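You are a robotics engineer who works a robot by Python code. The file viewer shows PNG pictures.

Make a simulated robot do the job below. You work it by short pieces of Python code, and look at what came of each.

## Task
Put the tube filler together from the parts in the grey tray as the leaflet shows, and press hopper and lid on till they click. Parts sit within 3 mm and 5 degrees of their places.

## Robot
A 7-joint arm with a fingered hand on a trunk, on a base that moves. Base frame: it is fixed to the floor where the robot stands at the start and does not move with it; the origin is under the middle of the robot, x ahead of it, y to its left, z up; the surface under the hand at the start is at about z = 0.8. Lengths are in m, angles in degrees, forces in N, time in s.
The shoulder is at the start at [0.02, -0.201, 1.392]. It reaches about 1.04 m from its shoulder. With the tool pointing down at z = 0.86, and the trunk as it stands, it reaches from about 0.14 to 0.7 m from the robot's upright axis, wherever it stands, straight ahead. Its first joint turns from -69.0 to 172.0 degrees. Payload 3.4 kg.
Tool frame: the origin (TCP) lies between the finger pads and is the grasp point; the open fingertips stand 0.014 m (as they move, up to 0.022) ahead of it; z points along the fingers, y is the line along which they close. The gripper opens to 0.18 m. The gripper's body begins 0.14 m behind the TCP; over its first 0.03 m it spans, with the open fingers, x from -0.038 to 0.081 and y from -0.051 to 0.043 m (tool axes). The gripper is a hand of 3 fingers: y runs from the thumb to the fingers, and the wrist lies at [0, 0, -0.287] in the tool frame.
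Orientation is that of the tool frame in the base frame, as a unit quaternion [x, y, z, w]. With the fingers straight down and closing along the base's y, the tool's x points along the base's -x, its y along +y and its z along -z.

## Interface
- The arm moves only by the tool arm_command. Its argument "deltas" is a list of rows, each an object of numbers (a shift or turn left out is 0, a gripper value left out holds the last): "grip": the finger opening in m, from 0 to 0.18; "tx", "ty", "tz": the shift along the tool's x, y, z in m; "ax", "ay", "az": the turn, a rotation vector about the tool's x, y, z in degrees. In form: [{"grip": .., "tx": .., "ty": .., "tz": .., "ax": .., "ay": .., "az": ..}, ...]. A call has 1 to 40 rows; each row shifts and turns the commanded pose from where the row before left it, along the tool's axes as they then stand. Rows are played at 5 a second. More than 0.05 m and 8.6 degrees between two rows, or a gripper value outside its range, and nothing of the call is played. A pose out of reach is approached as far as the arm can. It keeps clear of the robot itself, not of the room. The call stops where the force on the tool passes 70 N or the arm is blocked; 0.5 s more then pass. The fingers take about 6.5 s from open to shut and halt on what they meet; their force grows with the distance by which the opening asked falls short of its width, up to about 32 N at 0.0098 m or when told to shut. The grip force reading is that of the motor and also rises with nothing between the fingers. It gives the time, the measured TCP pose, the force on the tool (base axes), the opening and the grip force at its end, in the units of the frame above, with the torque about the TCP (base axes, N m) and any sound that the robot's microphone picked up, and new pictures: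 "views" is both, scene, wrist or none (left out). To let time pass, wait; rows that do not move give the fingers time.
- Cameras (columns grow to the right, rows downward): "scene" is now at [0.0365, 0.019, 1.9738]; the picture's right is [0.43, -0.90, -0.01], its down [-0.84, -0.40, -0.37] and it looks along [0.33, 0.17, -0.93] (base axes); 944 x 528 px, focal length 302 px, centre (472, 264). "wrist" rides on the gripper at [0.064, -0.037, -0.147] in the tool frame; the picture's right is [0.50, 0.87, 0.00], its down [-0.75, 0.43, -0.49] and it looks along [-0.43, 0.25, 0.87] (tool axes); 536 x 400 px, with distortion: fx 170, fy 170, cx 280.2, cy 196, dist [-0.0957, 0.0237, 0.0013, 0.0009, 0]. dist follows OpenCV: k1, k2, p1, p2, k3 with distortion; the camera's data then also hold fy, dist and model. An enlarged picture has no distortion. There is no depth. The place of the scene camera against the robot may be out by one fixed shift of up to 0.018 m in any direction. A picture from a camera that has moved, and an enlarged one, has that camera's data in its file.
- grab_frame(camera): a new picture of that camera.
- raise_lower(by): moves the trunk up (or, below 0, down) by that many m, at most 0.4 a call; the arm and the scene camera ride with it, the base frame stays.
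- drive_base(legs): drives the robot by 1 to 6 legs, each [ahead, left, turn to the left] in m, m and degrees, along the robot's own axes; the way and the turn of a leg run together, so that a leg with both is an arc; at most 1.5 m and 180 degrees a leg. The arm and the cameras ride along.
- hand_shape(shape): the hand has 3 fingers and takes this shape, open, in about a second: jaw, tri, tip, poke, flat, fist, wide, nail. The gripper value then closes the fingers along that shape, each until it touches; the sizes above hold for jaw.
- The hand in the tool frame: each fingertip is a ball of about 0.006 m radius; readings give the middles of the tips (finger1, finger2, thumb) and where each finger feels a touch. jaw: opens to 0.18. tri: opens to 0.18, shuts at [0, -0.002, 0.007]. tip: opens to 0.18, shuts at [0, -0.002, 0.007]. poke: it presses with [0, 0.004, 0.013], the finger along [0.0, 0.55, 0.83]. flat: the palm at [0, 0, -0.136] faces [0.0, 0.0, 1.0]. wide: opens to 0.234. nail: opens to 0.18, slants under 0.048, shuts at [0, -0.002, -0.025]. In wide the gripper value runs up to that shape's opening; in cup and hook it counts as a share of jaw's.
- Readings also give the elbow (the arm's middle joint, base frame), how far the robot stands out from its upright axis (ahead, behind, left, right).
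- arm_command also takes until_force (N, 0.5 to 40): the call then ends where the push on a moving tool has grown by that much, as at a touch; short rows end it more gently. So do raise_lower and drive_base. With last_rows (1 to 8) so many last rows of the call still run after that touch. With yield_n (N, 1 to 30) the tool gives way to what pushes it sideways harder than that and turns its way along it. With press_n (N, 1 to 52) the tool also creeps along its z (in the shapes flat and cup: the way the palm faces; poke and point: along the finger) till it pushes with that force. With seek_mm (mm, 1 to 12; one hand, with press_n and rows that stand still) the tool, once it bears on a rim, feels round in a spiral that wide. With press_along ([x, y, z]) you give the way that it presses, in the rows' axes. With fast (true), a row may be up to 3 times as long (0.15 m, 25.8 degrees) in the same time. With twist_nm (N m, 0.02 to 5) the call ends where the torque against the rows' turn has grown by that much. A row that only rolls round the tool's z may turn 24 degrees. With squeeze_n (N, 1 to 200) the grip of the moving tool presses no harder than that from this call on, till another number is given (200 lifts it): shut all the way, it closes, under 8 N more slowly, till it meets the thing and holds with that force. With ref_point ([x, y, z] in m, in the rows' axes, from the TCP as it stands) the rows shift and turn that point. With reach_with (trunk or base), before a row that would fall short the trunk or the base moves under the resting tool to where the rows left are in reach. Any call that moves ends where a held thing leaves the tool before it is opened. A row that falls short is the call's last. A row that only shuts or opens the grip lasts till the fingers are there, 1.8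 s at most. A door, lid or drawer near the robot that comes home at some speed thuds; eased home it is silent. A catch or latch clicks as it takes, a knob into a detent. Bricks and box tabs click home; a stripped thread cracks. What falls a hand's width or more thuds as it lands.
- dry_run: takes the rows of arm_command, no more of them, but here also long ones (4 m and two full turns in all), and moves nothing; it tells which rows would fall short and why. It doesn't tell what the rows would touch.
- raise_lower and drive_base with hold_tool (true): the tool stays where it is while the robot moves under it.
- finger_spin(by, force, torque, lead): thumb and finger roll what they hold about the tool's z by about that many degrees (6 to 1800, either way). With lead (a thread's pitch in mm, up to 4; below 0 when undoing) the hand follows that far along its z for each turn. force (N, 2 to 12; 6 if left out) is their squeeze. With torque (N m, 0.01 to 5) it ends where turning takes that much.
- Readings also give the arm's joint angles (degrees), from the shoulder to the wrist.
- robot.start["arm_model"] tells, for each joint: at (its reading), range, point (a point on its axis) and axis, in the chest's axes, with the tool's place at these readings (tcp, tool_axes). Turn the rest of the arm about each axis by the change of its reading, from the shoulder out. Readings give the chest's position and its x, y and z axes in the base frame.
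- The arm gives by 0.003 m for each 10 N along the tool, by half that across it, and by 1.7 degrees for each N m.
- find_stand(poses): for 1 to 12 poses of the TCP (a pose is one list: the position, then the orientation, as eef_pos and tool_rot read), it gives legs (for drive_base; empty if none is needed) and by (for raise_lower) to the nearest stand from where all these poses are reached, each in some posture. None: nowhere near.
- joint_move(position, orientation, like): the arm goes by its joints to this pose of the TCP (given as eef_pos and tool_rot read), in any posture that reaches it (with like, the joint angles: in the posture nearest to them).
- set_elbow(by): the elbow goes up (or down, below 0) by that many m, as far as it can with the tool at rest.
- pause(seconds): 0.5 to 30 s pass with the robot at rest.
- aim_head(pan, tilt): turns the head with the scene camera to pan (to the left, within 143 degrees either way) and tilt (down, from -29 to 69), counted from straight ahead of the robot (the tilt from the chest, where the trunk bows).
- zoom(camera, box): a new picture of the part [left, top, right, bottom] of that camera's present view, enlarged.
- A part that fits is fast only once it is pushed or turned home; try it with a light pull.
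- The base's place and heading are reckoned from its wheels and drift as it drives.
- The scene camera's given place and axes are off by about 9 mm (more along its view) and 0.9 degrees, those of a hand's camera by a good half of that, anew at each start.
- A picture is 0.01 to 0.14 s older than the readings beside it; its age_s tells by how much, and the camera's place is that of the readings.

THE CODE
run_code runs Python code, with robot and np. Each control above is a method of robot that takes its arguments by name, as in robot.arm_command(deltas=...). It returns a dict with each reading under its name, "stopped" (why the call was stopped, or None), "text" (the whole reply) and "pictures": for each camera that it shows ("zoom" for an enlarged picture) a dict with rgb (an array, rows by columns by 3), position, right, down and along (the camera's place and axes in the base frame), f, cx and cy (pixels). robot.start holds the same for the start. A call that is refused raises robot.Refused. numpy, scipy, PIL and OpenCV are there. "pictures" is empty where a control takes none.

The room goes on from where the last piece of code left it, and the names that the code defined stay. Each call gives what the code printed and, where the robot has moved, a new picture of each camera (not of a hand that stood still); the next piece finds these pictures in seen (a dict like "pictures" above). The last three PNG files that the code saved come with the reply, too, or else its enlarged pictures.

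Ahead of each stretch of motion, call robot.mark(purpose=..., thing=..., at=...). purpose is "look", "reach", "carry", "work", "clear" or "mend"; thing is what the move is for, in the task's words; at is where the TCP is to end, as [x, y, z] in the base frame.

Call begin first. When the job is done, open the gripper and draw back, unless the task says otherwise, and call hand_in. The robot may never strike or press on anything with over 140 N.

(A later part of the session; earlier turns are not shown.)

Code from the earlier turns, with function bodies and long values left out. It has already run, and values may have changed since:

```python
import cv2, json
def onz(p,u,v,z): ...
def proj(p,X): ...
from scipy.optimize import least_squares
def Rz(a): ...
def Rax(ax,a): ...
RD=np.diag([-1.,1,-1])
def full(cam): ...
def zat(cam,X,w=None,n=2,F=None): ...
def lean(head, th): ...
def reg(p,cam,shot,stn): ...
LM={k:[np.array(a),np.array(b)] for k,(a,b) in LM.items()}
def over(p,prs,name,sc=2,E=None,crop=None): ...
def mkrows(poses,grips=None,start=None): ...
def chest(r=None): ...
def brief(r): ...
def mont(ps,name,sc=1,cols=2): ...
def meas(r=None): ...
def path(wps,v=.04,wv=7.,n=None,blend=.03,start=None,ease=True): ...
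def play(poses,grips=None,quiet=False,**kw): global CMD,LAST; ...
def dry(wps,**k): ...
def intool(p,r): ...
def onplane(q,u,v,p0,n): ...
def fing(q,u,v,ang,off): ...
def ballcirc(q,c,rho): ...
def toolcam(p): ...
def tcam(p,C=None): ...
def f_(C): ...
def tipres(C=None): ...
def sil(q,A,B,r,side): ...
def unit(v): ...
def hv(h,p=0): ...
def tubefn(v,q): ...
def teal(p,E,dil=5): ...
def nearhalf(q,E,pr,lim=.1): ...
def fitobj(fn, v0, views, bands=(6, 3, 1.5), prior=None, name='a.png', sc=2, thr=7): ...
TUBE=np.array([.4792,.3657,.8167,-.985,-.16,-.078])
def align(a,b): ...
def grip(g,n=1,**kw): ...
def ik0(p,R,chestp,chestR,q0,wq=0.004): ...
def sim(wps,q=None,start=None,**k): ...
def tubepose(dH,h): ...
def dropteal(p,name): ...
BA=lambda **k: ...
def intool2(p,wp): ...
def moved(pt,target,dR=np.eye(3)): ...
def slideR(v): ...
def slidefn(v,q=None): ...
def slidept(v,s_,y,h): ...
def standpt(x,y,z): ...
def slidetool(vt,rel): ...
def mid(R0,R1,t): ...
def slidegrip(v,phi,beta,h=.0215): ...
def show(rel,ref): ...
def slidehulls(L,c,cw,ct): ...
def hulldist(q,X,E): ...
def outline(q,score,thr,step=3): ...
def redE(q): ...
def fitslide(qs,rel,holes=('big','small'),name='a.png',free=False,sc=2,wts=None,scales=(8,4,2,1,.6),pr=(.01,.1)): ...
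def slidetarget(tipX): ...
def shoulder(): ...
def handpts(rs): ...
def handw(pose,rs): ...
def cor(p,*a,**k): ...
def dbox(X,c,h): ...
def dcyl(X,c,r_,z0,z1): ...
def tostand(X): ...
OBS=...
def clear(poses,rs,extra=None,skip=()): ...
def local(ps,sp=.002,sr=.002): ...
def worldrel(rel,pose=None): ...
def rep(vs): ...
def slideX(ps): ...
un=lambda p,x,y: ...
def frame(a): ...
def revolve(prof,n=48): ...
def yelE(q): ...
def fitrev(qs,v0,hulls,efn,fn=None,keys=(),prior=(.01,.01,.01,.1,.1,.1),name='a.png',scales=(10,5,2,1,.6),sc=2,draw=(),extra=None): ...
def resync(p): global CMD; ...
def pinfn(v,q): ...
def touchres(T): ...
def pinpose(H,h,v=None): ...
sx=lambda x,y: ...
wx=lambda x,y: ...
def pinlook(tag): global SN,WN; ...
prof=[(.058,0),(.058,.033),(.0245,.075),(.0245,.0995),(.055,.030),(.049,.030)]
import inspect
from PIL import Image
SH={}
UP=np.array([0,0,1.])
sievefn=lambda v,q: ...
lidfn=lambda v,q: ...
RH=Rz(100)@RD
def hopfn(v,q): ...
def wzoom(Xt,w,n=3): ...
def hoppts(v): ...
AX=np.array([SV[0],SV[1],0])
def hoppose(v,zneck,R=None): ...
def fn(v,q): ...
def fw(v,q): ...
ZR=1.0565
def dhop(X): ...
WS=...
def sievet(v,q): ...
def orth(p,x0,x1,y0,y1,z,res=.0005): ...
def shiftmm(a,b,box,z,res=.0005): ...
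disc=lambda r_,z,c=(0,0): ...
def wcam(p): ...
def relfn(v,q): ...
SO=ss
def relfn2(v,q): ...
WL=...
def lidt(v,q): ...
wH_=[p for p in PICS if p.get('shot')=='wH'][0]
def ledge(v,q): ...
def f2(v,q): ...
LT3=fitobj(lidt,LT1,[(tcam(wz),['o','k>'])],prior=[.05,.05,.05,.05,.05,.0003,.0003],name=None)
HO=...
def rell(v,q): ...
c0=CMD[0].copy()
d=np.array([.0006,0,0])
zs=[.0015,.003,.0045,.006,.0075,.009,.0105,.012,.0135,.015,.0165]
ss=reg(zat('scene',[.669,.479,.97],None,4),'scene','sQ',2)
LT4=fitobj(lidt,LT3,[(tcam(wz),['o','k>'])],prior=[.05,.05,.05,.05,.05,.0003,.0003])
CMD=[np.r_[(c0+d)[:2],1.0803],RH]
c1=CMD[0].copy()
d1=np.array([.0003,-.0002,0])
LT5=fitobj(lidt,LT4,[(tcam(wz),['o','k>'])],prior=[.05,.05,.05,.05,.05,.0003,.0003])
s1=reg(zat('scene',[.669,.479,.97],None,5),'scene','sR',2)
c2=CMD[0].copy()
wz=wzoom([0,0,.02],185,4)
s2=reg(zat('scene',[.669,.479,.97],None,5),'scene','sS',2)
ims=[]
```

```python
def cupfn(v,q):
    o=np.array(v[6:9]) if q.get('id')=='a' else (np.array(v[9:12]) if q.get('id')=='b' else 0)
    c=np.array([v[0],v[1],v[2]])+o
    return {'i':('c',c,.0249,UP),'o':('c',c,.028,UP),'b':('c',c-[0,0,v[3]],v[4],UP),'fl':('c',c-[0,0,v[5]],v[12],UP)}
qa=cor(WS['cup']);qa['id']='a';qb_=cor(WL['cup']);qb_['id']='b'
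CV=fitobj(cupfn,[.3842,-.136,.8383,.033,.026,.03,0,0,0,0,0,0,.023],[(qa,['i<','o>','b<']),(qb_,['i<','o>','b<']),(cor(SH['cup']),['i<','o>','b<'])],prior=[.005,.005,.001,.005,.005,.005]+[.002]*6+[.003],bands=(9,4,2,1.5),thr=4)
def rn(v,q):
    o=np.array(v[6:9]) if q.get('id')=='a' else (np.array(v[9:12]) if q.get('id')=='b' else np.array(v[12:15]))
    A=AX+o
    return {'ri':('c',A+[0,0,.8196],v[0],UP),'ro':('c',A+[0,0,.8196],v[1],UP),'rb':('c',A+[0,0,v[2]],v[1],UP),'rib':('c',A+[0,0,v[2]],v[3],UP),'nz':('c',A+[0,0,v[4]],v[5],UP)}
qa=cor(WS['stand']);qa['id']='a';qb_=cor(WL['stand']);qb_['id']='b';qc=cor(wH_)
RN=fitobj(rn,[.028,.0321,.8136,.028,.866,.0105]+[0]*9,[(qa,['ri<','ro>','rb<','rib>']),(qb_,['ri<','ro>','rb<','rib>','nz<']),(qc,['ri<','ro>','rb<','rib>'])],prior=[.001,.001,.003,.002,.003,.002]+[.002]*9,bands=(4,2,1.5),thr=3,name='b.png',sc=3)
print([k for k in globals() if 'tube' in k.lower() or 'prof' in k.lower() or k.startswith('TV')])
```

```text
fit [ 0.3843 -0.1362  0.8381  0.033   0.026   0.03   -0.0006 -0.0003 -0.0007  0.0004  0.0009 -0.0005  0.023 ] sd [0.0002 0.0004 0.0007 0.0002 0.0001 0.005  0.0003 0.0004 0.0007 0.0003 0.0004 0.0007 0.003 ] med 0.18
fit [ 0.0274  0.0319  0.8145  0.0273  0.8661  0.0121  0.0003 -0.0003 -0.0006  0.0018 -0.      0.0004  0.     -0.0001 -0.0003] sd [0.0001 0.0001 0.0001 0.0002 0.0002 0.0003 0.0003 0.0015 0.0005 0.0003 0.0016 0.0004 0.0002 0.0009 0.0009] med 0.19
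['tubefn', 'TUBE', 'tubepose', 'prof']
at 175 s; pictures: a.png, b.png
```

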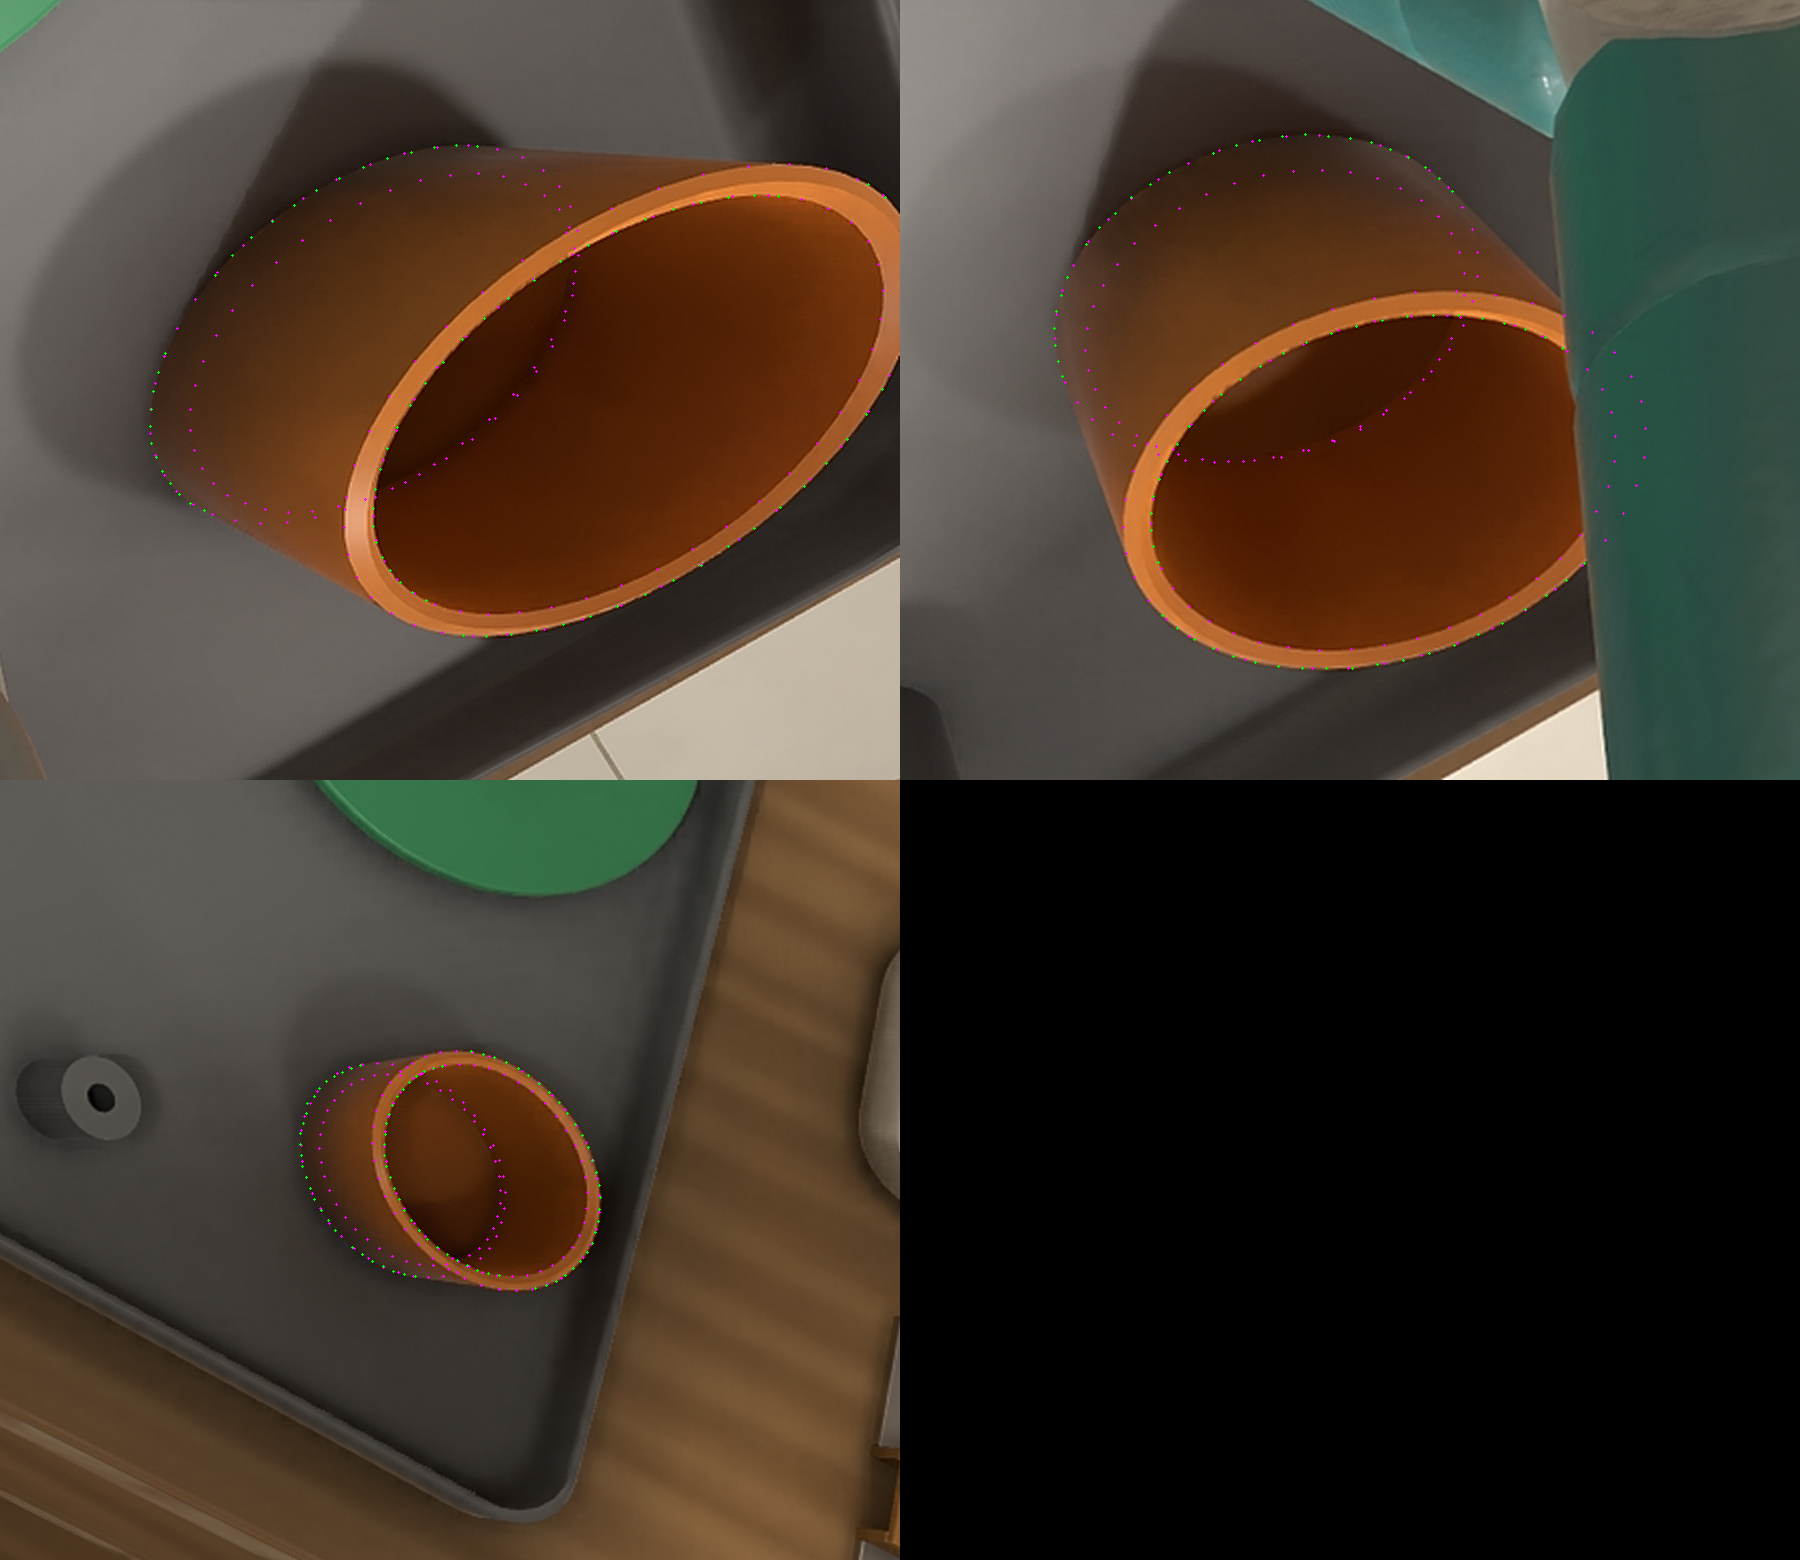

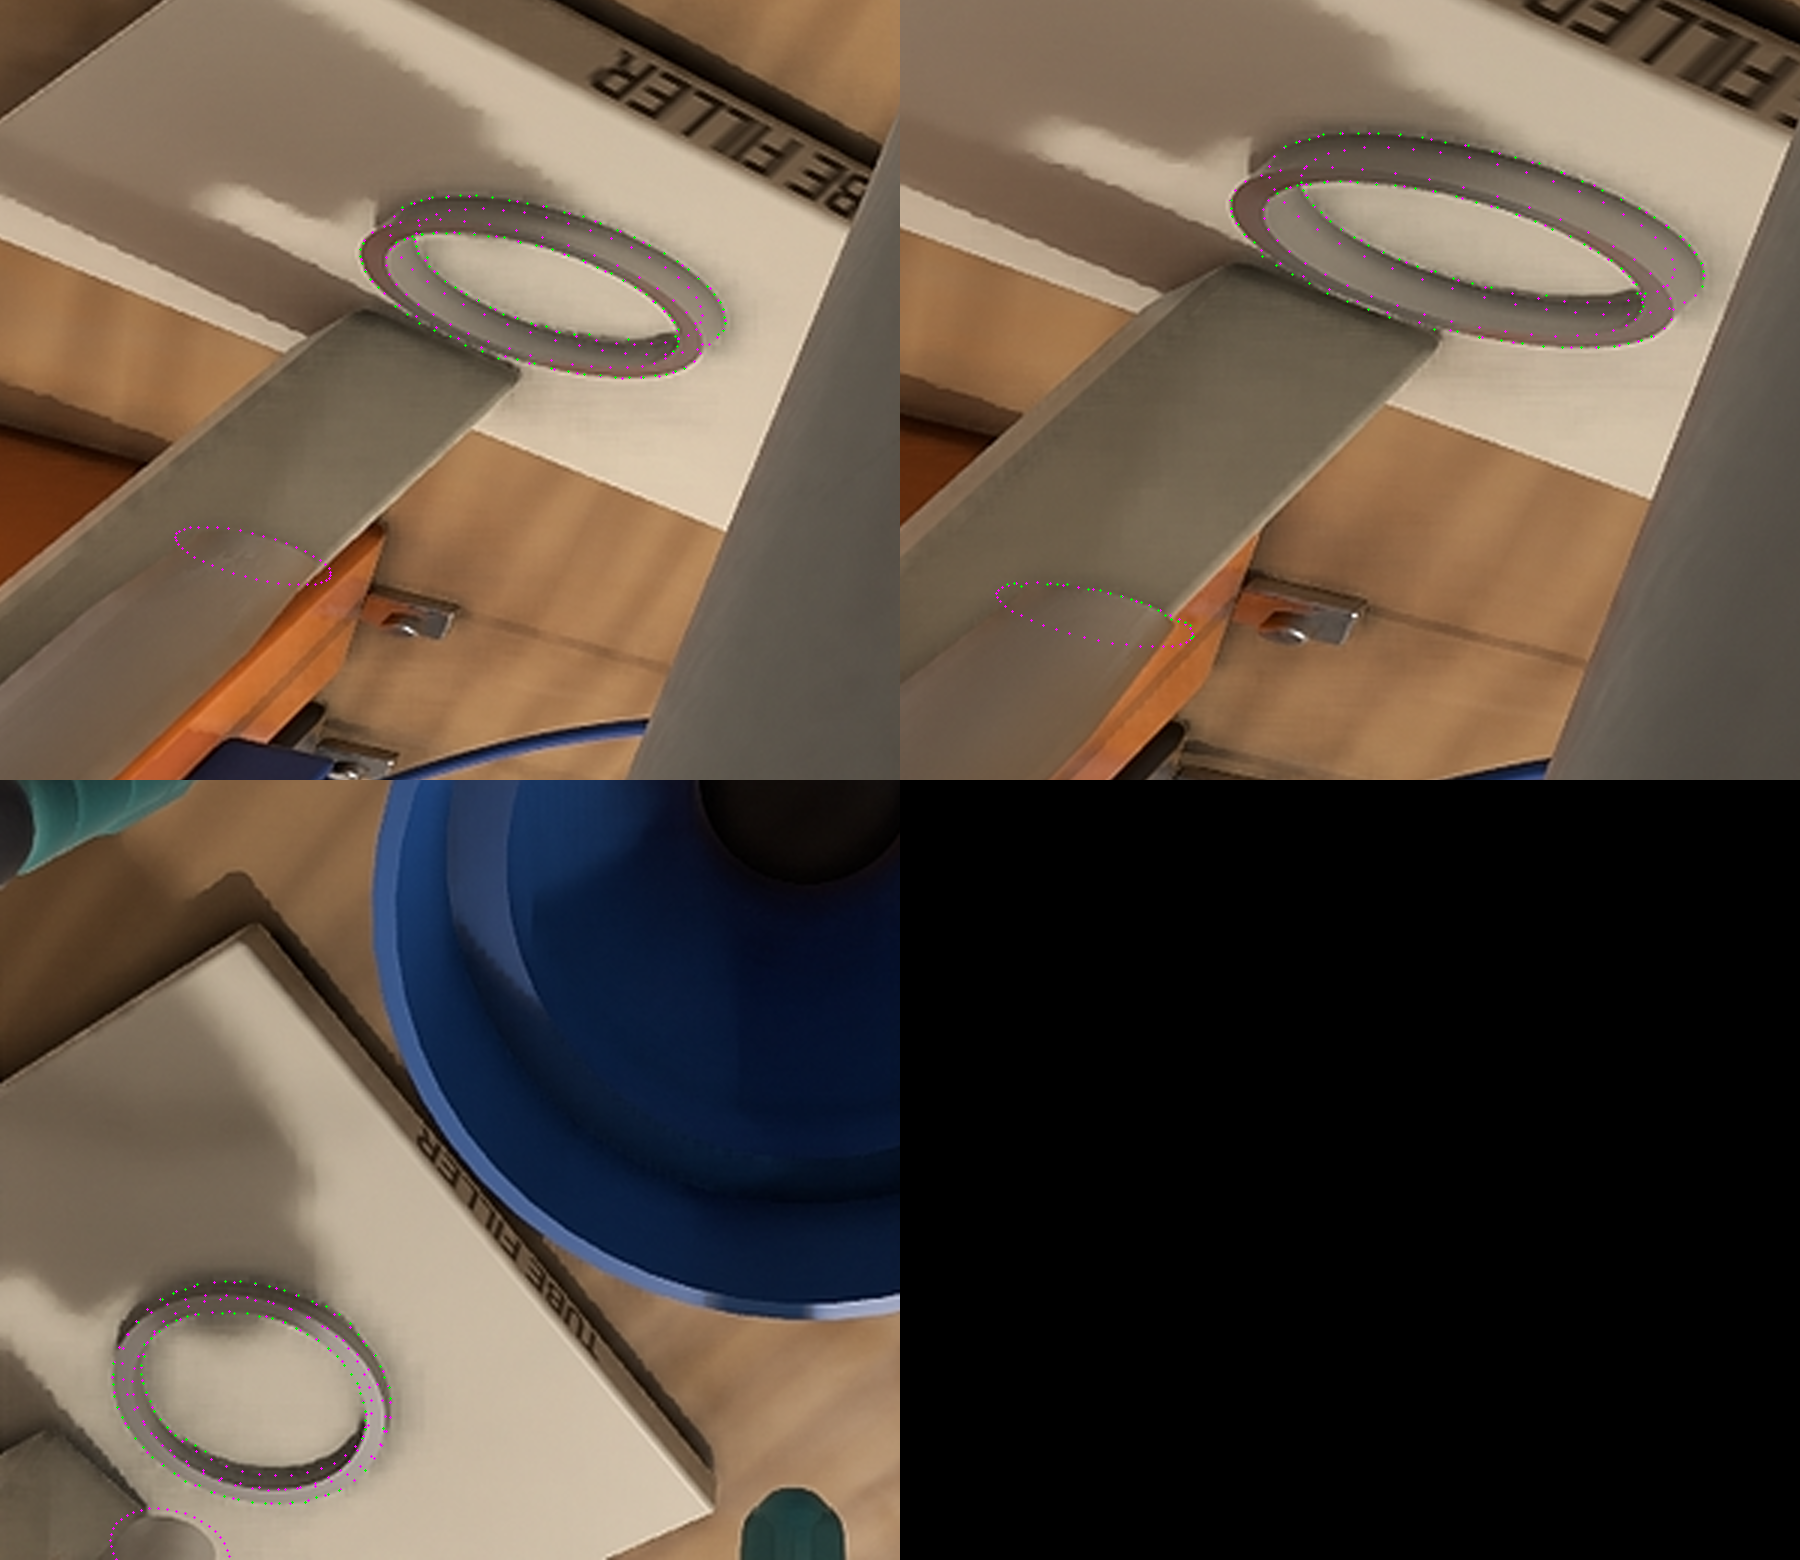

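```python
print(TUBE);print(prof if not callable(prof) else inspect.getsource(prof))
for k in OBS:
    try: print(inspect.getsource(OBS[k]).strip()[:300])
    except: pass
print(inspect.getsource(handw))
sh=reg(zat('scene',[.669,.479,1.14],200,3),'scene','sT',2)
q=cor(sh);im=cv2.resize(sh['rgb'],None,fx=2,fy=2,interpolation=cv2.INTER_CUBIC)
X,rr=handw((np.array([.6707,.481,1.0795]),meas()[1]),[.0175,.015,.0133])
U=proj(q,X)*2;dep=(X-q['position'])@q['along']
for u,r_,d_ in zip(U,rr,dep): cv2.circle(im,(int(u[0]),int(u[1])),int(r_/d_*q['f']*2),(255,0,255),1)
Image.fromarray(im[:,500:1400]).resize((1350,1584)).save('a.png')
```

```text
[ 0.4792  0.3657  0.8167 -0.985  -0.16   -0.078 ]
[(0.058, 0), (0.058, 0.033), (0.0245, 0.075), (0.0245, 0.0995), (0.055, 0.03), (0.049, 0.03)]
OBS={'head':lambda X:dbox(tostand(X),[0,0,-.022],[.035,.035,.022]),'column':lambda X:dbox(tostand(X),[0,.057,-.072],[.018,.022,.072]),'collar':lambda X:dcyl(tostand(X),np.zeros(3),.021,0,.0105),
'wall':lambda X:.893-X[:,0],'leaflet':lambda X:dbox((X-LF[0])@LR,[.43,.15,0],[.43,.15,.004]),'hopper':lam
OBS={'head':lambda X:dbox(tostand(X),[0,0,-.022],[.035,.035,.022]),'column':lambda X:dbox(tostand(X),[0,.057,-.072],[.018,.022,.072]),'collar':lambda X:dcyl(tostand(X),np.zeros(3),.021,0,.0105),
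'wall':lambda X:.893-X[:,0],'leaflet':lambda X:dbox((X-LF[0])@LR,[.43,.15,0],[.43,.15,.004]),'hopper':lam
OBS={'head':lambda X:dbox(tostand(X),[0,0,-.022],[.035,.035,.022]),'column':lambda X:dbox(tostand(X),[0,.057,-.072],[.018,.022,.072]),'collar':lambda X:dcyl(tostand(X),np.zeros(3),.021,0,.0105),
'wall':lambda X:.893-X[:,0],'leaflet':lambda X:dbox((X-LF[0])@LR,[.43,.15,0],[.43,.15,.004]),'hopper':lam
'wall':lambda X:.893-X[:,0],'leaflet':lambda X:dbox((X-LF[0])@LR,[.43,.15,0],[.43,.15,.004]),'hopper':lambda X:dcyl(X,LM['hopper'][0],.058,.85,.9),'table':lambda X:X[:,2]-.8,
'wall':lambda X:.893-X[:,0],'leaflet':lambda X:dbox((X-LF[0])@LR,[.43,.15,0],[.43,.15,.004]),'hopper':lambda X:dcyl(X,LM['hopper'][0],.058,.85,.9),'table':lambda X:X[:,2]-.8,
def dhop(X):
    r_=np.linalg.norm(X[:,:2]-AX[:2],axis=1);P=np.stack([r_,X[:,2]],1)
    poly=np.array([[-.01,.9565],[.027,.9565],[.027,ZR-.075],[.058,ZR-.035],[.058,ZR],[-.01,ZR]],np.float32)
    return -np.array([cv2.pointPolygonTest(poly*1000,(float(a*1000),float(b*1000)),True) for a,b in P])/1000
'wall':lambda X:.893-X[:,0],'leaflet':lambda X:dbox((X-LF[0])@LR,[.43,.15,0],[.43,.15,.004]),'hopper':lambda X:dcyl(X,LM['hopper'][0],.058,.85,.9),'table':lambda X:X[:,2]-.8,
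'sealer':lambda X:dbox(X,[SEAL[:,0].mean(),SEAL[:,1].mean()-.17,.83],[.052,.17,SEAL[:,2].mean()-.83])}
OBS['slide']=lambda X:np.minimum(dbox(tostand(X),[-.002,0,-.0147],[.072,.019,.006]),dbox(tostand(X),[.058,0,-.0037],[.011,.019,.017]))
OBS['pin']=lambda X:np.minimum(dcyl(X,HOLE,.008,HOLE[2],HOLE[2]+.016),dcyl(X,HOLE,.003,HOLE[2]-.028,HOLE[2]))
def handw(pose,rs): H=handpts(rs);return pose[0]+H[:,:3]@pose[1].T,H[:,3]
at 175 s; pictures: a.png
```

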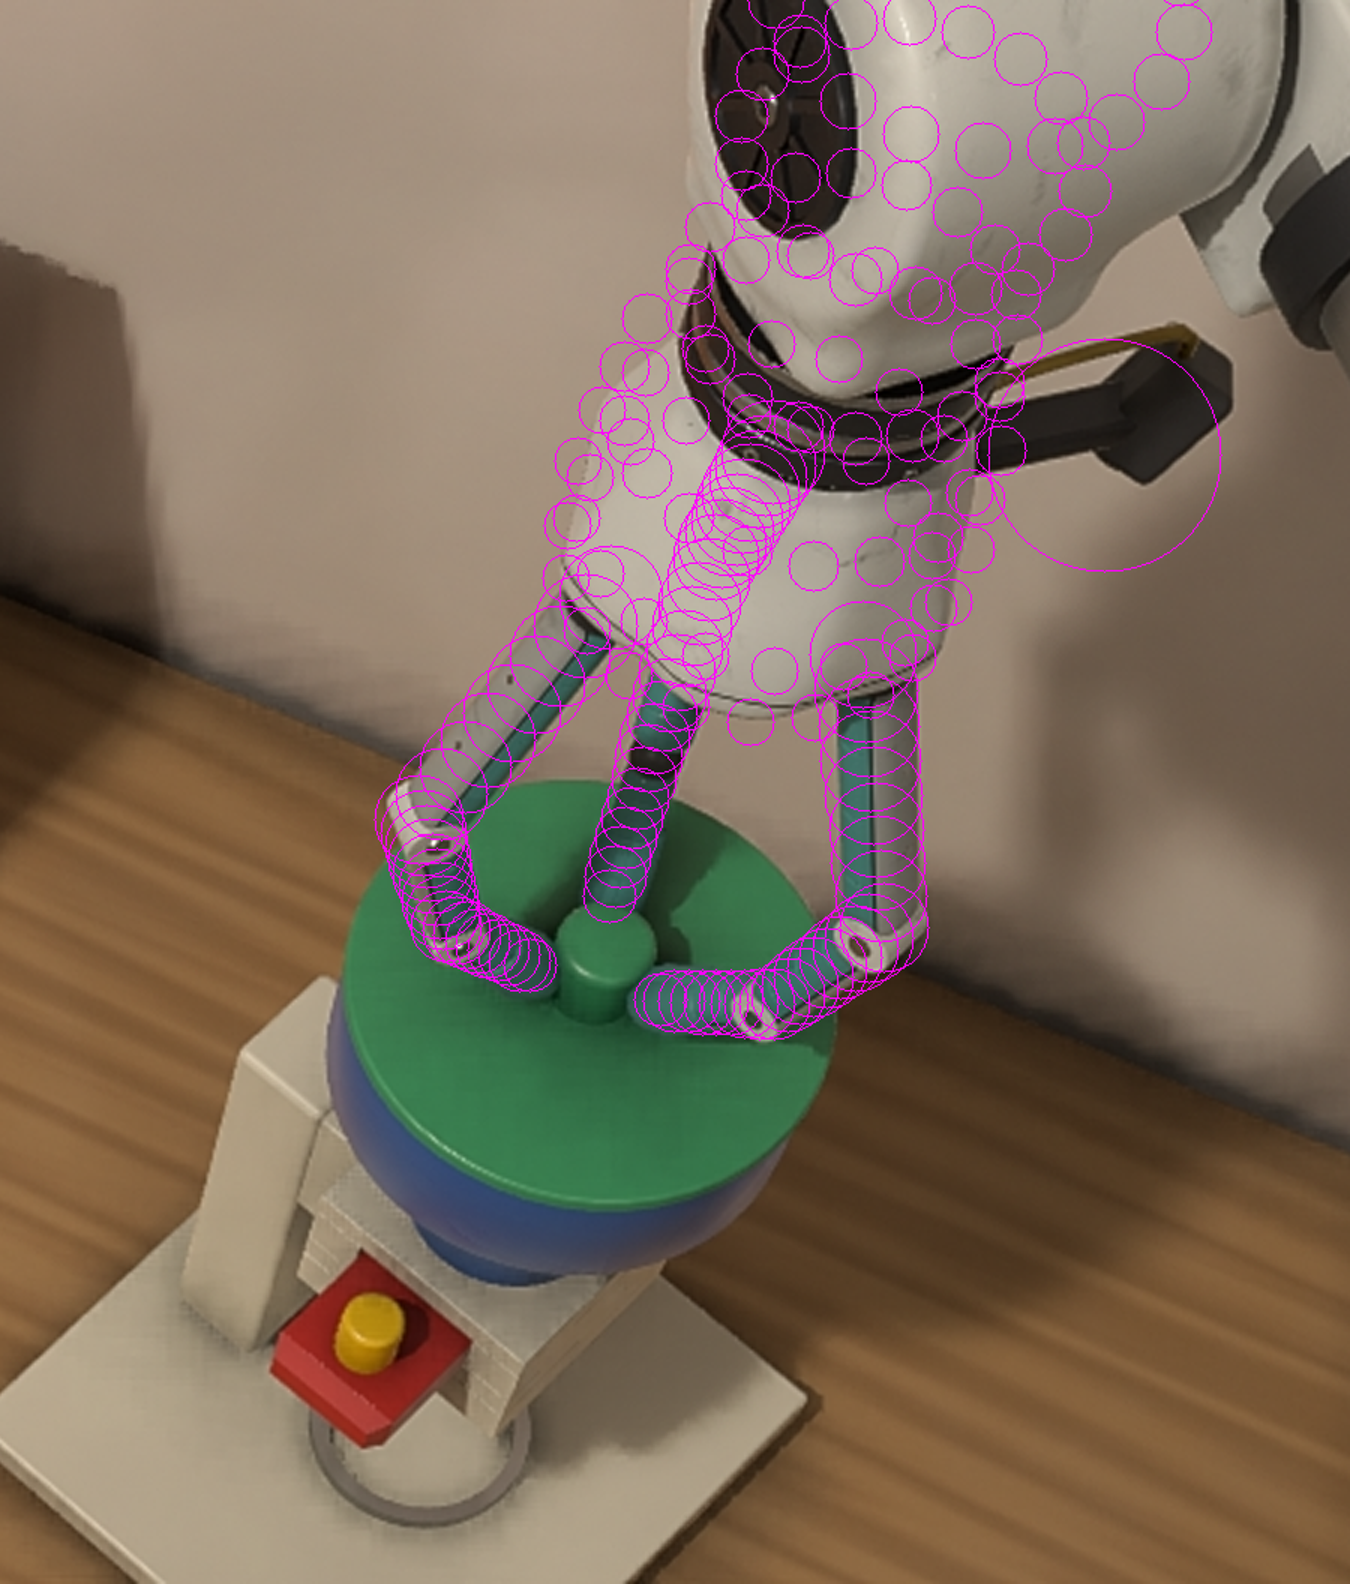

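```python
def dpoly(P,poly):
    poly=np.array(poly,float);A=poly;B=np.roll(poly,-1,0);D=B-A;W=P[:,None]-A[None]
    t=np.clip((W*D).sum(-1)/(D*D).sum(-1),0,1);d=np.linalg.norm(W-t[...,None]*D,axis=-1).min(1)
    c=((A[:,1]>P[:,1:2])!=(B[:,1]>P[:,1:2]))&(P[:,0:1]<D[:,0]*(P[:,1:2]-A[:,1])/np.where(D[:,1]==0,1e-12,D[:,1])+A[:,0])
    return np.where(c.sum(1)%2==1,-d,d)
def drev(X,c,poly): return dpoly(np.stack([np.linalg.norm(X[:,:2]-c[:2],axis=1),X[:,2]-c[2]],1),poly)
OBS['hopper']=lambda X:drev(X,AX,[[-.05,.9565],[.027,.9565],[.027,ZR-.075],[.058,ZR-.035],[.058,ZR+.006],[.012,ZR+.006],[.012,ZR+.025],[-.05,ZR+.025]])
OBS['nozzle']=lambda X:drev(X,AX,[[-.05,.866],[.0098,.866],[.012,.877],[.012,.92],[-.05,.92]])
OBS['ring']=lambda X:drev(X,AX,[[.0274,.81],[.032,.81],[.032,.8196],[.0274,.8196]])
OBS['plate']=lambda X:dbox(tostand(X),[0,0,.807-.9565],[.105,.09,.0075])
CUP=[[-.01,0],[.026,0],[.028,.033],[.0249,.033],[.023,.003],[-.01,.003]]
SK=['head','column','hopper','nozzle','slide','pin','ring','plate']
HP={}
def hp(r_):
    k=round(r_,4)
    if k not in HP:
        H=handpts(r_);F_=H[:81];m=[(F_[i]+F_[i+1])/2 for i in range(80) if (i+1)%9];HP[k]=np.vstack([F_,m,H[81:-1],[[.07,-.04,-.16,.02]]])
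    return HP[k]
def pinch(phi,tau,al,be,d,fin=0):
    # cup frame (origin foot centre). wall normal (outward) heading phi; tool y along it; fin: which finger is inside
    n=hv(phi);t=np.cross(UP,n);R=np.stack([np.cross(n,-UP),n,-UP],1)
    R=Rz(be)@Rax(t,al+3.5)@Rax(n,tau)@R
    tip=n*(.0249-.0035*d/.055-.0045)+[0,0,.033-d]
    p=tip-R@np.array([0,-.0076,.007]);return p,R@Rz(120*fin)
def cl1(p,R,r_,keys=SK,cam=True):
    H=hp(r_) if cam else hp(r_)[:-1];X=p+H[:,:3]@R.T;return {k:(OBS[k](X)-H[:,3]).min() for k in keys}
def cupcl(p,R,r_):
    H=hp(r_);H=H[H[:,2]<.001];X=p+H[:,:3]@R.T;return (drev(X,np.zeros(3),CUP)-H[:,3]).min()
SEAT=AX+[0,0,.8145]
res=[]
for al in (0,8,15):
  for sg in (1,-1):
    best=[]
    for tau in (35,40,45,50,55,60):
      for d in (.007,.009,.011,.014):
        for be in (-8,0,8):
          p,R=pinch(0,sg*tau,al,be,d);cc=cupcl(p,R,.0076)
          top=max((p+R@np.array([s*.0066,.0038,.007]))[2] for s in (1,-1))
          if cc<-.0005 or top>.031: continue
          for wh in range(190,300,10):
            phi=wh-np.degrees(np.arctan2(-R[1,2],-R[0,2]));Z=Rz(phi)
            a=cl1(SEAT+Z@p+[0,0,.007],Z@R,.0076,cam=False);b=cl1(SEAT+Z@p,Z@R,.011,cam=False)
            best.append((round(min(min(a.values()),min(b.values()))*1000,1),min(a,key=a.get),min(b,key=b.get),'tau',sg*tau,'be',be,'d',d,'wh',wh,'phi',round(phi%360),'cup',round(cc*1000,1),'top',round(top*1000,1)))
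    best.sort(key=lambda x:-x[0]);print('al',al);[print('  ',*b) for b in best[:4]]
```

```text
al 0
   2.5 nozzle plate tau 55 be 8 d 0.007 wh 190 phi 270 cup -0.2 top 30.7
   2.5 nozzle plate tau 55 be 8 d 0.007 wh 200 phi 280 cup -0.2 top 30.7
   2.5 nozzle plate tau 55 be 8 d 0.007 wh 210 phi 290 cup -0.2 top 30.7
   2.5 nozzle plate tau 55 be 8 d 0.007 wh 220 phi 300 cup -0.2 top 30.7
al 0
   2.5 nozzle plate tau -55 be -8 d 0.007 wh 240 phi 160 cup -0.2 top 30.7
   2.5 nozzle plate tau -55 be -8 d 0.007 wh 250 phi 170 cup -0.2 top 30.7
   2.5 nozzle plate tau -55 be -8 d 0.007 wh 260 phi 180 cup -0.2 top 30.7
   2.5 nozzle plate tau -55 be -8 d 0.007 wh 280 phi 200 cup -0.2 top 30.7
al 8
   0.6 nozzle ring tau 50 be 8 d 0.009 wh 190 phi 263 cup 2.6 top 26.7
   0.6 nozzle ring tau 50 be 8 d 0.009 wh 200 phi 273 cup 2.6 top 26.7
   0.6 nozzle ring tau 50 be 8 d 0.009 wh 210 phi 283 cup 2.6 top 26.7
   0.6 nozzle ring tau 50 be 8 d 0.009 wh 220 phi 293 cup 2.6 top 26.7
al 8
   0.6 slide ring tau -50 be -8 d 0.009 wh 200 phi 127 cup 2.6 top 26.7
   0.6 nozzle ring tau -50 be -8 d 0.009 wh 210 phi 137 cup 2.6 top 26.7
   0.6 nozzle ring tau -50 be -8 d 0.009 wh 230 phi 157 cup 2.6 top 26.7
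   0.6 nozzle ring tau -50 be -8 d 0.009 wh 240 phi 167 cup 2.6 top 26.7
al 15
   -1.0 nozzle plate tau 50 be 8 d 0.007 wh 190 phi 257 cup 2.2 top 27.2
   -1.0 nozzle plate tau 50 be 8 d 0.007 wh 200 phi 267 cup 2.2 top 27.2
   -1.0 nozzle plate tau 50 be 8 d 0.007 wh 210 phi 277 cup 2.2 top 27.2
   -1.0 nozzle plate tau 50 be 8 d 0.007 wh 220 phi 287 cup 2.2 top 27.2
al 15
   -1.0 nozzle column tau -50 be -8 d 0.007 wh 190 phi 123 cup 2.2 top 27.2
   -1.0 nozzle plate tau -50 be -8 d 0.007 wh 200 phi 133 cup 2.2 top 27.2
   -1.0 nozzle plate tau -50 be -8 d 0.007 wh 210 phi 143 cup 2.2 top 27.2
   -1.0 nozzle plate tau -50 be -8 d 0.007 wh 220 phi 153 cup 2.2 top 27.2
at 175 s; pictures: none, as the robot has not moved
```

```python
r=robot.pause(seconds=1.5);LAST=r;print(r['time'],r['ft_force'],r.get('mean force'),r['finger_force'],r.get('heard'))
ANG=(30,150,-90)
def cgrip(th,hlow,roll=0):
    # cup frame (origin foot centre), wrist leans toward heading 0, finger1 is the low finger at heading roll
    R=lean(180,th)@Rz(210+roll)@RD
    def f(x):
        T=np.array([x[:3]+R@(hv(a)*(x[3]+.002)+[0,0,.007]) for a in ANG])
        return np.r_[np.linalg.norm(T[:,:2],axis=1)-(.026+T[:,2]*2/33+.0062),T[0,2]-hlow]
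    x=least_squares(f,[0,0,.03,.032]).x;T=np.array([x[:3]+R@(hv(a)*(x[3]+.002)+[0,0,.007]) for a in ANG]);return x[:3],R,x[3],T
def cuppose(tilt,xe,ze,wh):
    # near foot edge at distance xe from the axis (toward wh), height ze over the plate
    Z=Rz(wh);T=Z@Rax([0,1,0],tilt);return SEAT+Z@np.array([xe,0,ze])-T@np.array([.026,0,0]),T
CP=np.vstack([disc(.026,0),disc(.02,0),disc(.023,0),disc(.028,.033),disc(.025,.033),disc(.0263,.005)])
print(cgrip(22,.012))
for th in (14,18,22,25):
  for hl in (.009,.012):
    p,R,rho,T=cgrip(th,hl)
    if T[1,2]>.0315: continue
    for tilt in (8,11,14):
      bb=[]
      for wh in (245,251,257):
        o={}
        for xe,ze in ((.034,.006),(.0255,.006),(.0255,.002)):
            c,C=cuppose(tilt,xe,ze,wh);a=cl1(c+C@p,C@R,rho);a['cupnoz']=OBS['nozzle'](c+CP@C.T).min()
            for k in a:o[k]=min(o.get(k,9),a[k])
        bb.append((min(o['head'],o['slide']),wh,{k:round(float(v)*1000,1) for k,v in o.items() if v<.012}))
      print(th,hl,'hi %.1f'%(T[1,2]*1000),'tilt',tilt,max(bb)[1:])
```

```text
176.7 [2.6, -0.5, -4.5] [2.29, -1.46, -3.85] 10.9 None
(array([ 0.0031, -0.    ,  0.0316]), array([[ 0.803 ,  0.4636, -0.3746],
       [ 0.5   , -0.866 ,  0.    ],
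       [-0.3244, -0.1873, -0.9272]]), np.float64(0.03297136881583167), array([[ 0.0329,  0.    ,  0.012 ],
       [-0.0157, -0.0303,  0.0317],
       [-0.0157,  0.0303,  0.0317]]))
14 0.009 hi 21.2 tilt 8 (251, {'head': -6.9, 'hopper': -21.3, 'slide': -15.0, 'pin': -12.2, 'ring': -1.4, 'plate': 3.5, 'cupnoz': 6.1})
14 0.009 hi 21.2 tilt 11 (251, {'head': -7.1, 'hopper': -13.3, 'slide': -13.2, 'pin': -8.8, 'ring': -1.7, 'plate': 3.1, 'cupnoz': 3.4})
14 0.009 hi 21.2 tilt 14 (251, {'head': -3.8, 'hopper': -5.0, 'slide': -9.7, 'pin': -4.5, 'ring': -1.9, 'plate': 2.6, 'cupnoz': 0.7})
14 0.012 hi 24.3 tilt 8 (251, {'head': -5.4, 'hopper': -22.8, 'slide': -15.9, 'pin': -12.4, 'ring': 1.6, 'plate': 6.5, 'cupnoz': 6.1})
14 0.012 hi 24.3 tilt 11 (251, {'head': -5.5, 'hopper': -14.7, 'slide': -14.5, 'pin': -9.1, 'ring': 1.3, 'plate': 6.0, 'cupnoz': 3.4})
14 0.012 hi 24.3 tilt 14 (251, {'head': -3.4, 'hopper': -6.3, 'slide': -11.8, 'pin': -4.8, 'ring': 1.0, 'plate': 5.5, 'cupnoz': 0.7})
18 0.009 hi 24.9 tilt 8 (251, {'head': -6.2, 'hopper': -11.8, 'slide': -12.6, 'pin': -8.9, 'ring': -1.4, 'plate': 3.5, 'cupnoz': 6.1})
18 0.009 hi 24.9 tilt 11 (251, {'head': -3.0, 'hopper': -3.4, 'slide': -9.9, 'pin': -4.3, 'ring': -1.7, 'plate': 3.1, 'cupnoz': 3.4})
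18 0.009 hi 24.9 tilt 14 (251, {'head': 1.0, 'hopper': 5.3, 'slide': -6.9, 'pin': 0.1, 'ring': -1.9, 'plate': 2.6, 'cupnoz': 0.7})
18 0.012 hi 27.9 tilt 8 (251, {'head': -5.2, 'hopper': -13.4, 'slide': -14.3, 'pin': -9.3, 'ring': 1.6, 'plate': 6.5, 'cupnoz': 6.1})
18 0.012 hi 27.9 tilt 11 (251, {'head': -2.7, 'hopper': -4.8, 'slide': -10.9, 'pin': -4.8, 'ring': 1.3, 'plate': 6.0, 'cupnoz': 3.4})
18 0.012 hi 27.9 tilt 14 (251, {'head': 1.3, 'hopper': 4.0, 'slide': -7.8, 'pin': -0.4, 'ring': 1.0, 'plate': 5.5, 'cupnoz': 0.7})
22 0.009 hi 28.5 tilt 8 (251, {'head': -2.3, 'hopper': -1.9, 'slide': -10.5, 'pin': -4.1, 'ring': -1.4, 'plate': 3.5, 'cupnoz': 6.1})
22 0.009 hi 28.5 tilt 11 (251, {'head': 1.6, 'hopper': 6.9, 'slide': -7.0, 'pin': 0.2, 'ring': -1.7, 'plate': 3.1, 'cupnoz': 3.4})
22 0.009 hi 28.5 tilt 14 (251, {'head': 5.2, 'slide': -1.8, 'pin': 4.4, 'ring': -1.9, 'plate': 2.6, 'cupnoz': 0.7})
25 0.009 hi 31.3 tilt 8 (251, {'head': 1.3, 'hopper': 5.8, 'slide': -8.1, 'pin': -0.8, 'ring': -1.4, 'plate': 3.5, 'cupnoz': 6.1})
25 0.009 hi 31.3 tilt 11 (251, {'head': 4.8, 'slide': -2.8, 'pin': 3.3, 'ring': -1.7, 'plate': 3.1, 'cupnoz': 3.4})
25 0.009 hi 31.3 tilt 14 (251, {'head': 8.1, 'slide': 2.2, 'pin': 7.3, 'ring': -1.9, 'plate': 2.6, 'cupnoz': 0.7})
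at 177 s; pictures: scene, wrist
```

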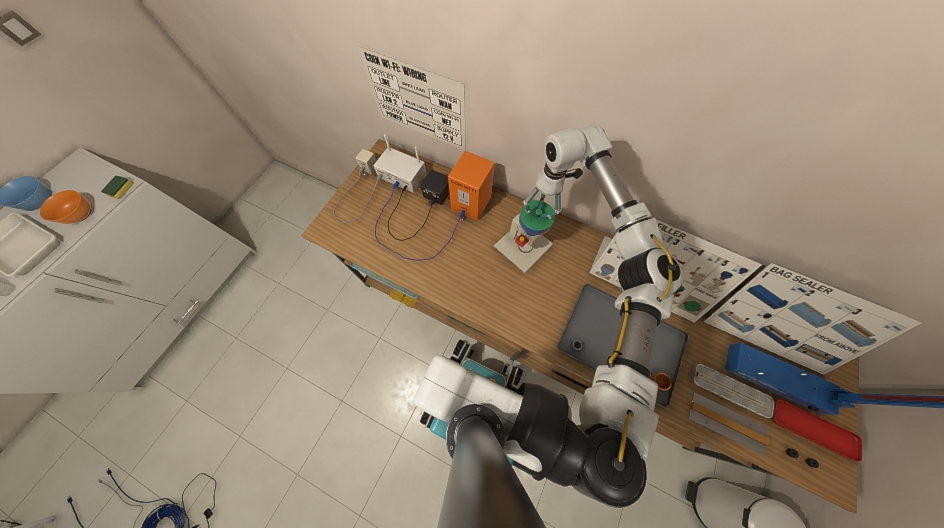

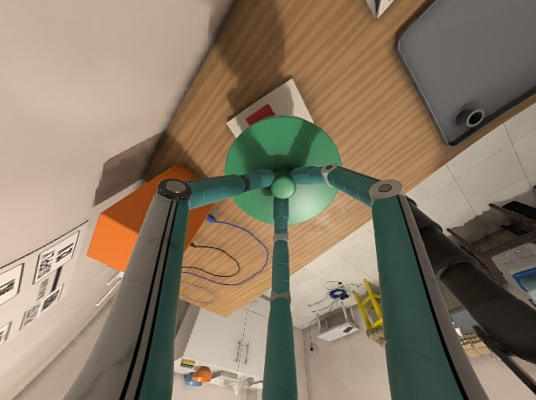

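```python
q=cor(SH['cup']);TP=[np.ravel(onz(q,u,v,.818)) for u,v in ((656,0),(549,425),(0,166),(505,442))];print(np.round(TP,3))
def dwall(X,A,B,inw):
    e=unit(B-A);n=np.cross(UP,e);n*=np.sign(n@(inw-A));s=(X-A)@n
    return dpoly(np.stack([s,X[:,2]],1),[[0,.8],[0,.819],[.008,.819],[.012,.805],[.012,.8]])
CC=np.array([.3843,-.1362,.8051])
OBS['tray']=lambda X:np.minimum(dwall(X,TP[0],TP[1],CC),dwall(X,TP[2],TP[3],CC))
OBS['floor']=lambda X:X[:,2]-.8051
OBS['holder']=lambda X:dcyl(X,LM['pinholder2'][0],.0105,.8,.826)
pg,Rg,rho,T=cgrip(18,.012);print(pg,rho,T)
for wh in (170,190,210,230,251):
    Z=Rz(wh);print(wh,{k:round(v*1000,1) for k,v in cl1(CC+Z@pg,Z@Rg,rho+.007,['tray','floor','holder','sealer']).items()})
def onring(de,tilt,wh=251,lift=0):
    Z=Rz(wh);return SEAT+Z@np.array([de,0,.0051+lift+(.032-de)*np.tan(np.radians(tilt))]),Z@Rax([0,1,0],tilt)
for tilt in (6,9,12):
    for de in (.018,.022,.026):
        c,C=onring(de,tilt);a=cl1(c+C@pg+[0,0,.003],C@Rg,rho);b=cl1(c+C@pg,C@Rg,rho+.005)
        print(tilt,de,{k:round(float(min(a[k],b[k]))*1000,1) for k in a if min(a[k],b[k])<.015},'cup-noz',round(OBS['nozzle'](c+[0,0,.003]+CP@C.T).min()*1000,1))
```

```text
[[ 0.566 -0.199  0.818]
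 [ 0.327 -0.183  0.818]
 [ 0.328  0.101  0.818]
 [ 0.31  -0.165  0.818]]
[0.0024 0.     0.0293] 0.03240549426347254 [[ 0.0329  0.      0.012 ]
 [-0.0162 -0.0298  0.0279]
 [-0.0162  0.0298  0.0279]]
170 {'tray': np.float64(6.4), 'floor': np.float64(3.3), 'holder': np.float64(53.4), 'sealer': np.float64(191.7)}
190 {'tray': np.float64(7.3), 'floor': np.float64(3.3), 'holder': np.float64(40.0), 'sealer': np.float64(185.9)}
210 {'tray': np.float64(8.2), 'floor': np.float64(3.3), 'holder': np.float64(31.5), 'sealer': np.float64(186.3)}
230 {'tray': np.float64(-2.1), 'floor': np.float64(3.3), 'holder': np.float64(30.9), 'sealer': np.float64(180.3)}
251 {'tray': np.float64(-7.0), 'floor': np.float64(3.3), 'holder': np.float64(39.2), 'sealer': np.float64(157.6)}
6 0.018 {'head': 1.1, 'hopper': -5.1, 'slide': -5.4, 'pin': 4.9, 'plate': 6.6} cup-noz 6.2
6 0.022 {'head': 3.4, 'hopper': -1.7, 'slide': -1.4, 'pin': 8.9, 'plate': 6.2} cup-noz 6.6
6 0.026 {'head': 5.8, 'hopper': 1.7, 'slide': 2.5, 'pin': 12.8, 'plate': 5.7} cup-noz 7.0
9 0.018 {'head': 5.0, 'hopper': 3.5, 'slide': -0.1, 'pin': 9.2, 'plate': 5.3} cup-noz 4.2
9 0.022 {'head': 7.3, 'hopper': 7.1, 'slide': 3.9, 'pin': 13.2, 'plate': 4.7} cup-noz 4.8
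9 0.026 {'head': 8.4, 'hopper': 10.6, 'slide': 7.9, 'plate': 4.0} cup-noz 5.5
12 0.018 {'head': 8.1, 'hopper': 12.4, 'slide': 5.1, 'pin': 13.4, 'plate': 4.0} cup-noz 2.3
12 0.022 {'head': 8.2, 'slide': 9.1, 'plate': 3.2} cup-noz 3.2
12 0.026 {'head': 8.3, 'slide': 13.1, 'plate': 2.3} cup-noz 4.0
at 177 s; pictures: none, as the robot has not moved
```

```python
pg,Rg,rho,T=cgrip(19,.012);print(pg,rho,T)
Z=Rz(200);GC=CC+Z@pg+[-.0015,-.0012,.001];RC=Z@Rg
c3=CMD[0]+[.0008,-.0004,-.0018]
wU=[(c3+[0,0,.04],RH),(c3+[-.06,-.13,.035],mid(RH,RC,.15)),(GC+[.015,.035,.11],RC),(GC+[0,0,.06],RC),(GC+[0,0,.04],RC)]
ps=path(wU,v=.038,blend=.02,start=(c3,RH));print(len(ps));dry(wU,v=.038,blend=.02);q_=sim(wU)
c,C=onring(.024,9);wV=[(GC,RC),(GC+[0,0,.08],RC),(c+C@pg+hv(251)*.12+[0,0,.04],C@Rg),(c+C@pg,C@Rg)]
sim(wV,q_,wU[-1]);dry(wU+wV)
gr=[.031]*3+[.068]*(len(ps)-3)
print([(np.round(p-c3,3)).tolist() for p,R in ps[:5]])
t=robot.dry_run(deltas=mkrows(ps))['text']
if min(clear(ps[2:],.04).values())>8 and t.startswith('every'):
    robot.mark(purpose='clear',thing='lid',at=(c3+[0,0,.04]).tolist())
    r=play([(c3,RH)]*3,[.031]*3,quiet=True);print(r['finger_gap'],r['fingertips'],r['ft_force'],r.get('touch'),r.get('heard'))
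    if r['finger_gap']>.027:
        robot.mark(purpose='reach',thing='cup',at=GC.tolist())
        r=play(ps,gr)
```

```text
[ 0.0025 -0.      0.0299] 0.03253883240837227 [[ 0.0329  0.      0.012 ]
 [-0.0161 -0.0299  0.0289]
 [-0.0161  0.0299  0.0289]]
24
every row is in reach
[ 50. 101. -99.  95. -65.  26.  15.] travel [ 37. 102.  41.  76.  40.  79.  61.] maxstep 4 err 0.0000 elbow [ 0.04 -0.16  1.4 ]
[ 61.  28. -85.  67. -93.  49.  22.] travel [12. 85. 23. 51. 39. 33. 38.] maxstep 3 err 0.0000 elbow [0.38 0.07 1.2 ]
every row is in reach
[[-0.0, -0.0, 0.011], [-0.0, -0.001, 0.031], [-0.01, -0.021, 0.039], [-0.025, -0.055, 0.038], [-0.041, -0.089, 0.037]]
clearance mm {'head': 147.1, 'column': 153.2, 'collar': 138.6, 'wall': 156.3, 'leaflet': 190.0, 'hopper': 31.8, 'table': 49.2, 'sealer': 191.0, 'slide': 135.6, 'pin': 141.1, 'nozzle': 186.3, 'ring': 284.7, 'plate': 278.5, 'tray': 38.1, 'floor': 44.1, 'holder': 59.5}
0.0325 [[0.0202, 0.0118, 0.0073], [-0.0202, 0.011, 0.0066], [-0.0001, -0.0217, 0.0069]] [0.2, -0.2, -0.1] None None
time: 184.1
eef_pos: [0.3809, -0.1385, 0.876]
tool_rot: [-0.418, 0.893, -0.013, 0.164]
ft_force: [0.3, -0.7, -0.4]
wrist_torque: [0.01, -0.02, 0.0]
finger_gap: 0.068
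finger_force: 0.0
fingertips: [[0.0355, 0.0198, 0.0077], [-0.0345, 0.02, 0.0083], [0.0003, -0.0395, 0.0074]]
joint angles: [46.0, 100.8, -93.9, 96.8, -68.0, 26.1, 18.6]
elbow: [0.0358, -0.1672, 1.3978]
joints allow a turn about the tool's z of: [280.0, -190.0]
robot x, y, heading: [0.0456, 0.4169, -0.0]
chest position: [0.048, 0.4094, 1.3728]
stopped: None | meas-cmd mm [ 0.5 -0.2  0. ] deg [0.1  0.09 0.19]
at 184 s; pictures: scene, wrist
```

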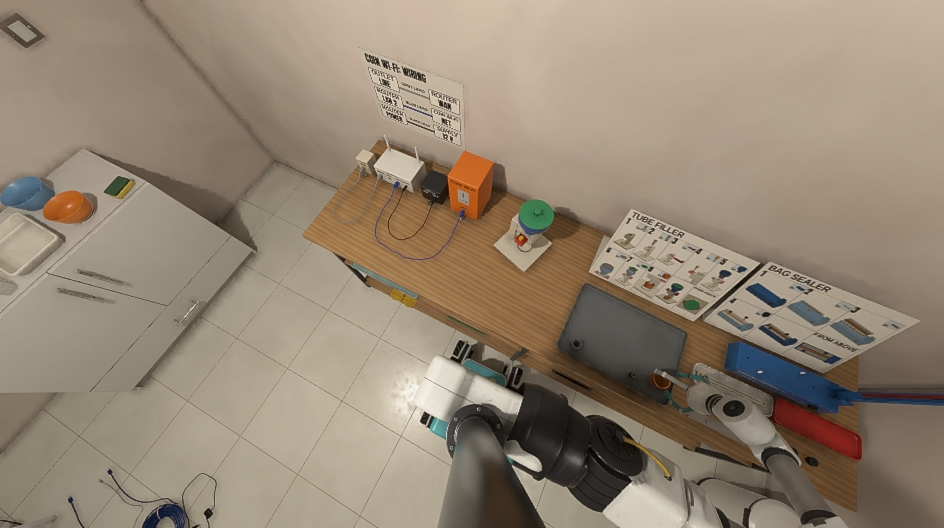

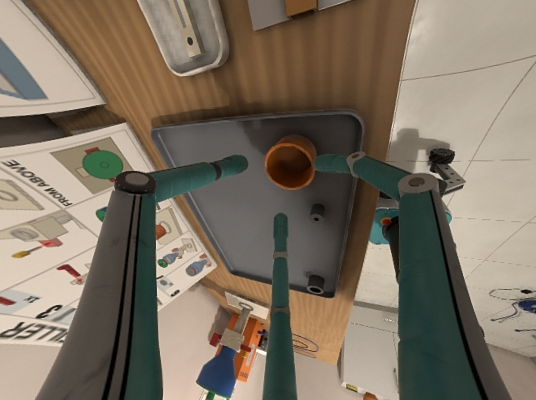

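```python
F=full('wrist');wz=zat('wrist',CC+[0,0,.02],100,3,F)
def cupw(v,q):
    n=unit(np.array([v[3],v[4],1.]));c=np.array(v[:3])
    return {'i':('c',c+n*.033,.0249,n),'o':('c',c+n*.033,.028,n),'b':('c',c,.026,n),'fl':('c',c+n*.003,.023,n)}
CW=fitobj(cupw,[*(CC+[-.0015,-.0012,.001]),0,0],[(wcam(wz),['i<','o>','b<'])],prior=[.01,.01,.01,.003,.003],bands=(9,4,2,1.5),thr=5)
print('correction mm',(CW[:3]+Z@pg-GC)*1000)
ws=zat('wrist',[.669,.479,.95],150,3,F);SU=reg(zat('scene',[.669,.479,.95],None,4),'scene','sU',2)
Image.fromarray(ws['rgb']).rotate(180).resize((1340,1000),Image.LANCZOS).save('b.png');mont([SU],'c.png',2,1)
```

```text
fit [ 0.3824 -0.1379  0.8063 -0.0004 -0.0007] sd [0.0001 0.0001 0.0002 0.0021 0.0019] med 0.12
correction mm [-0.4156 -0.4569  0.211 ]
at 184 s; pictures: a.png, b.png, c.png
```

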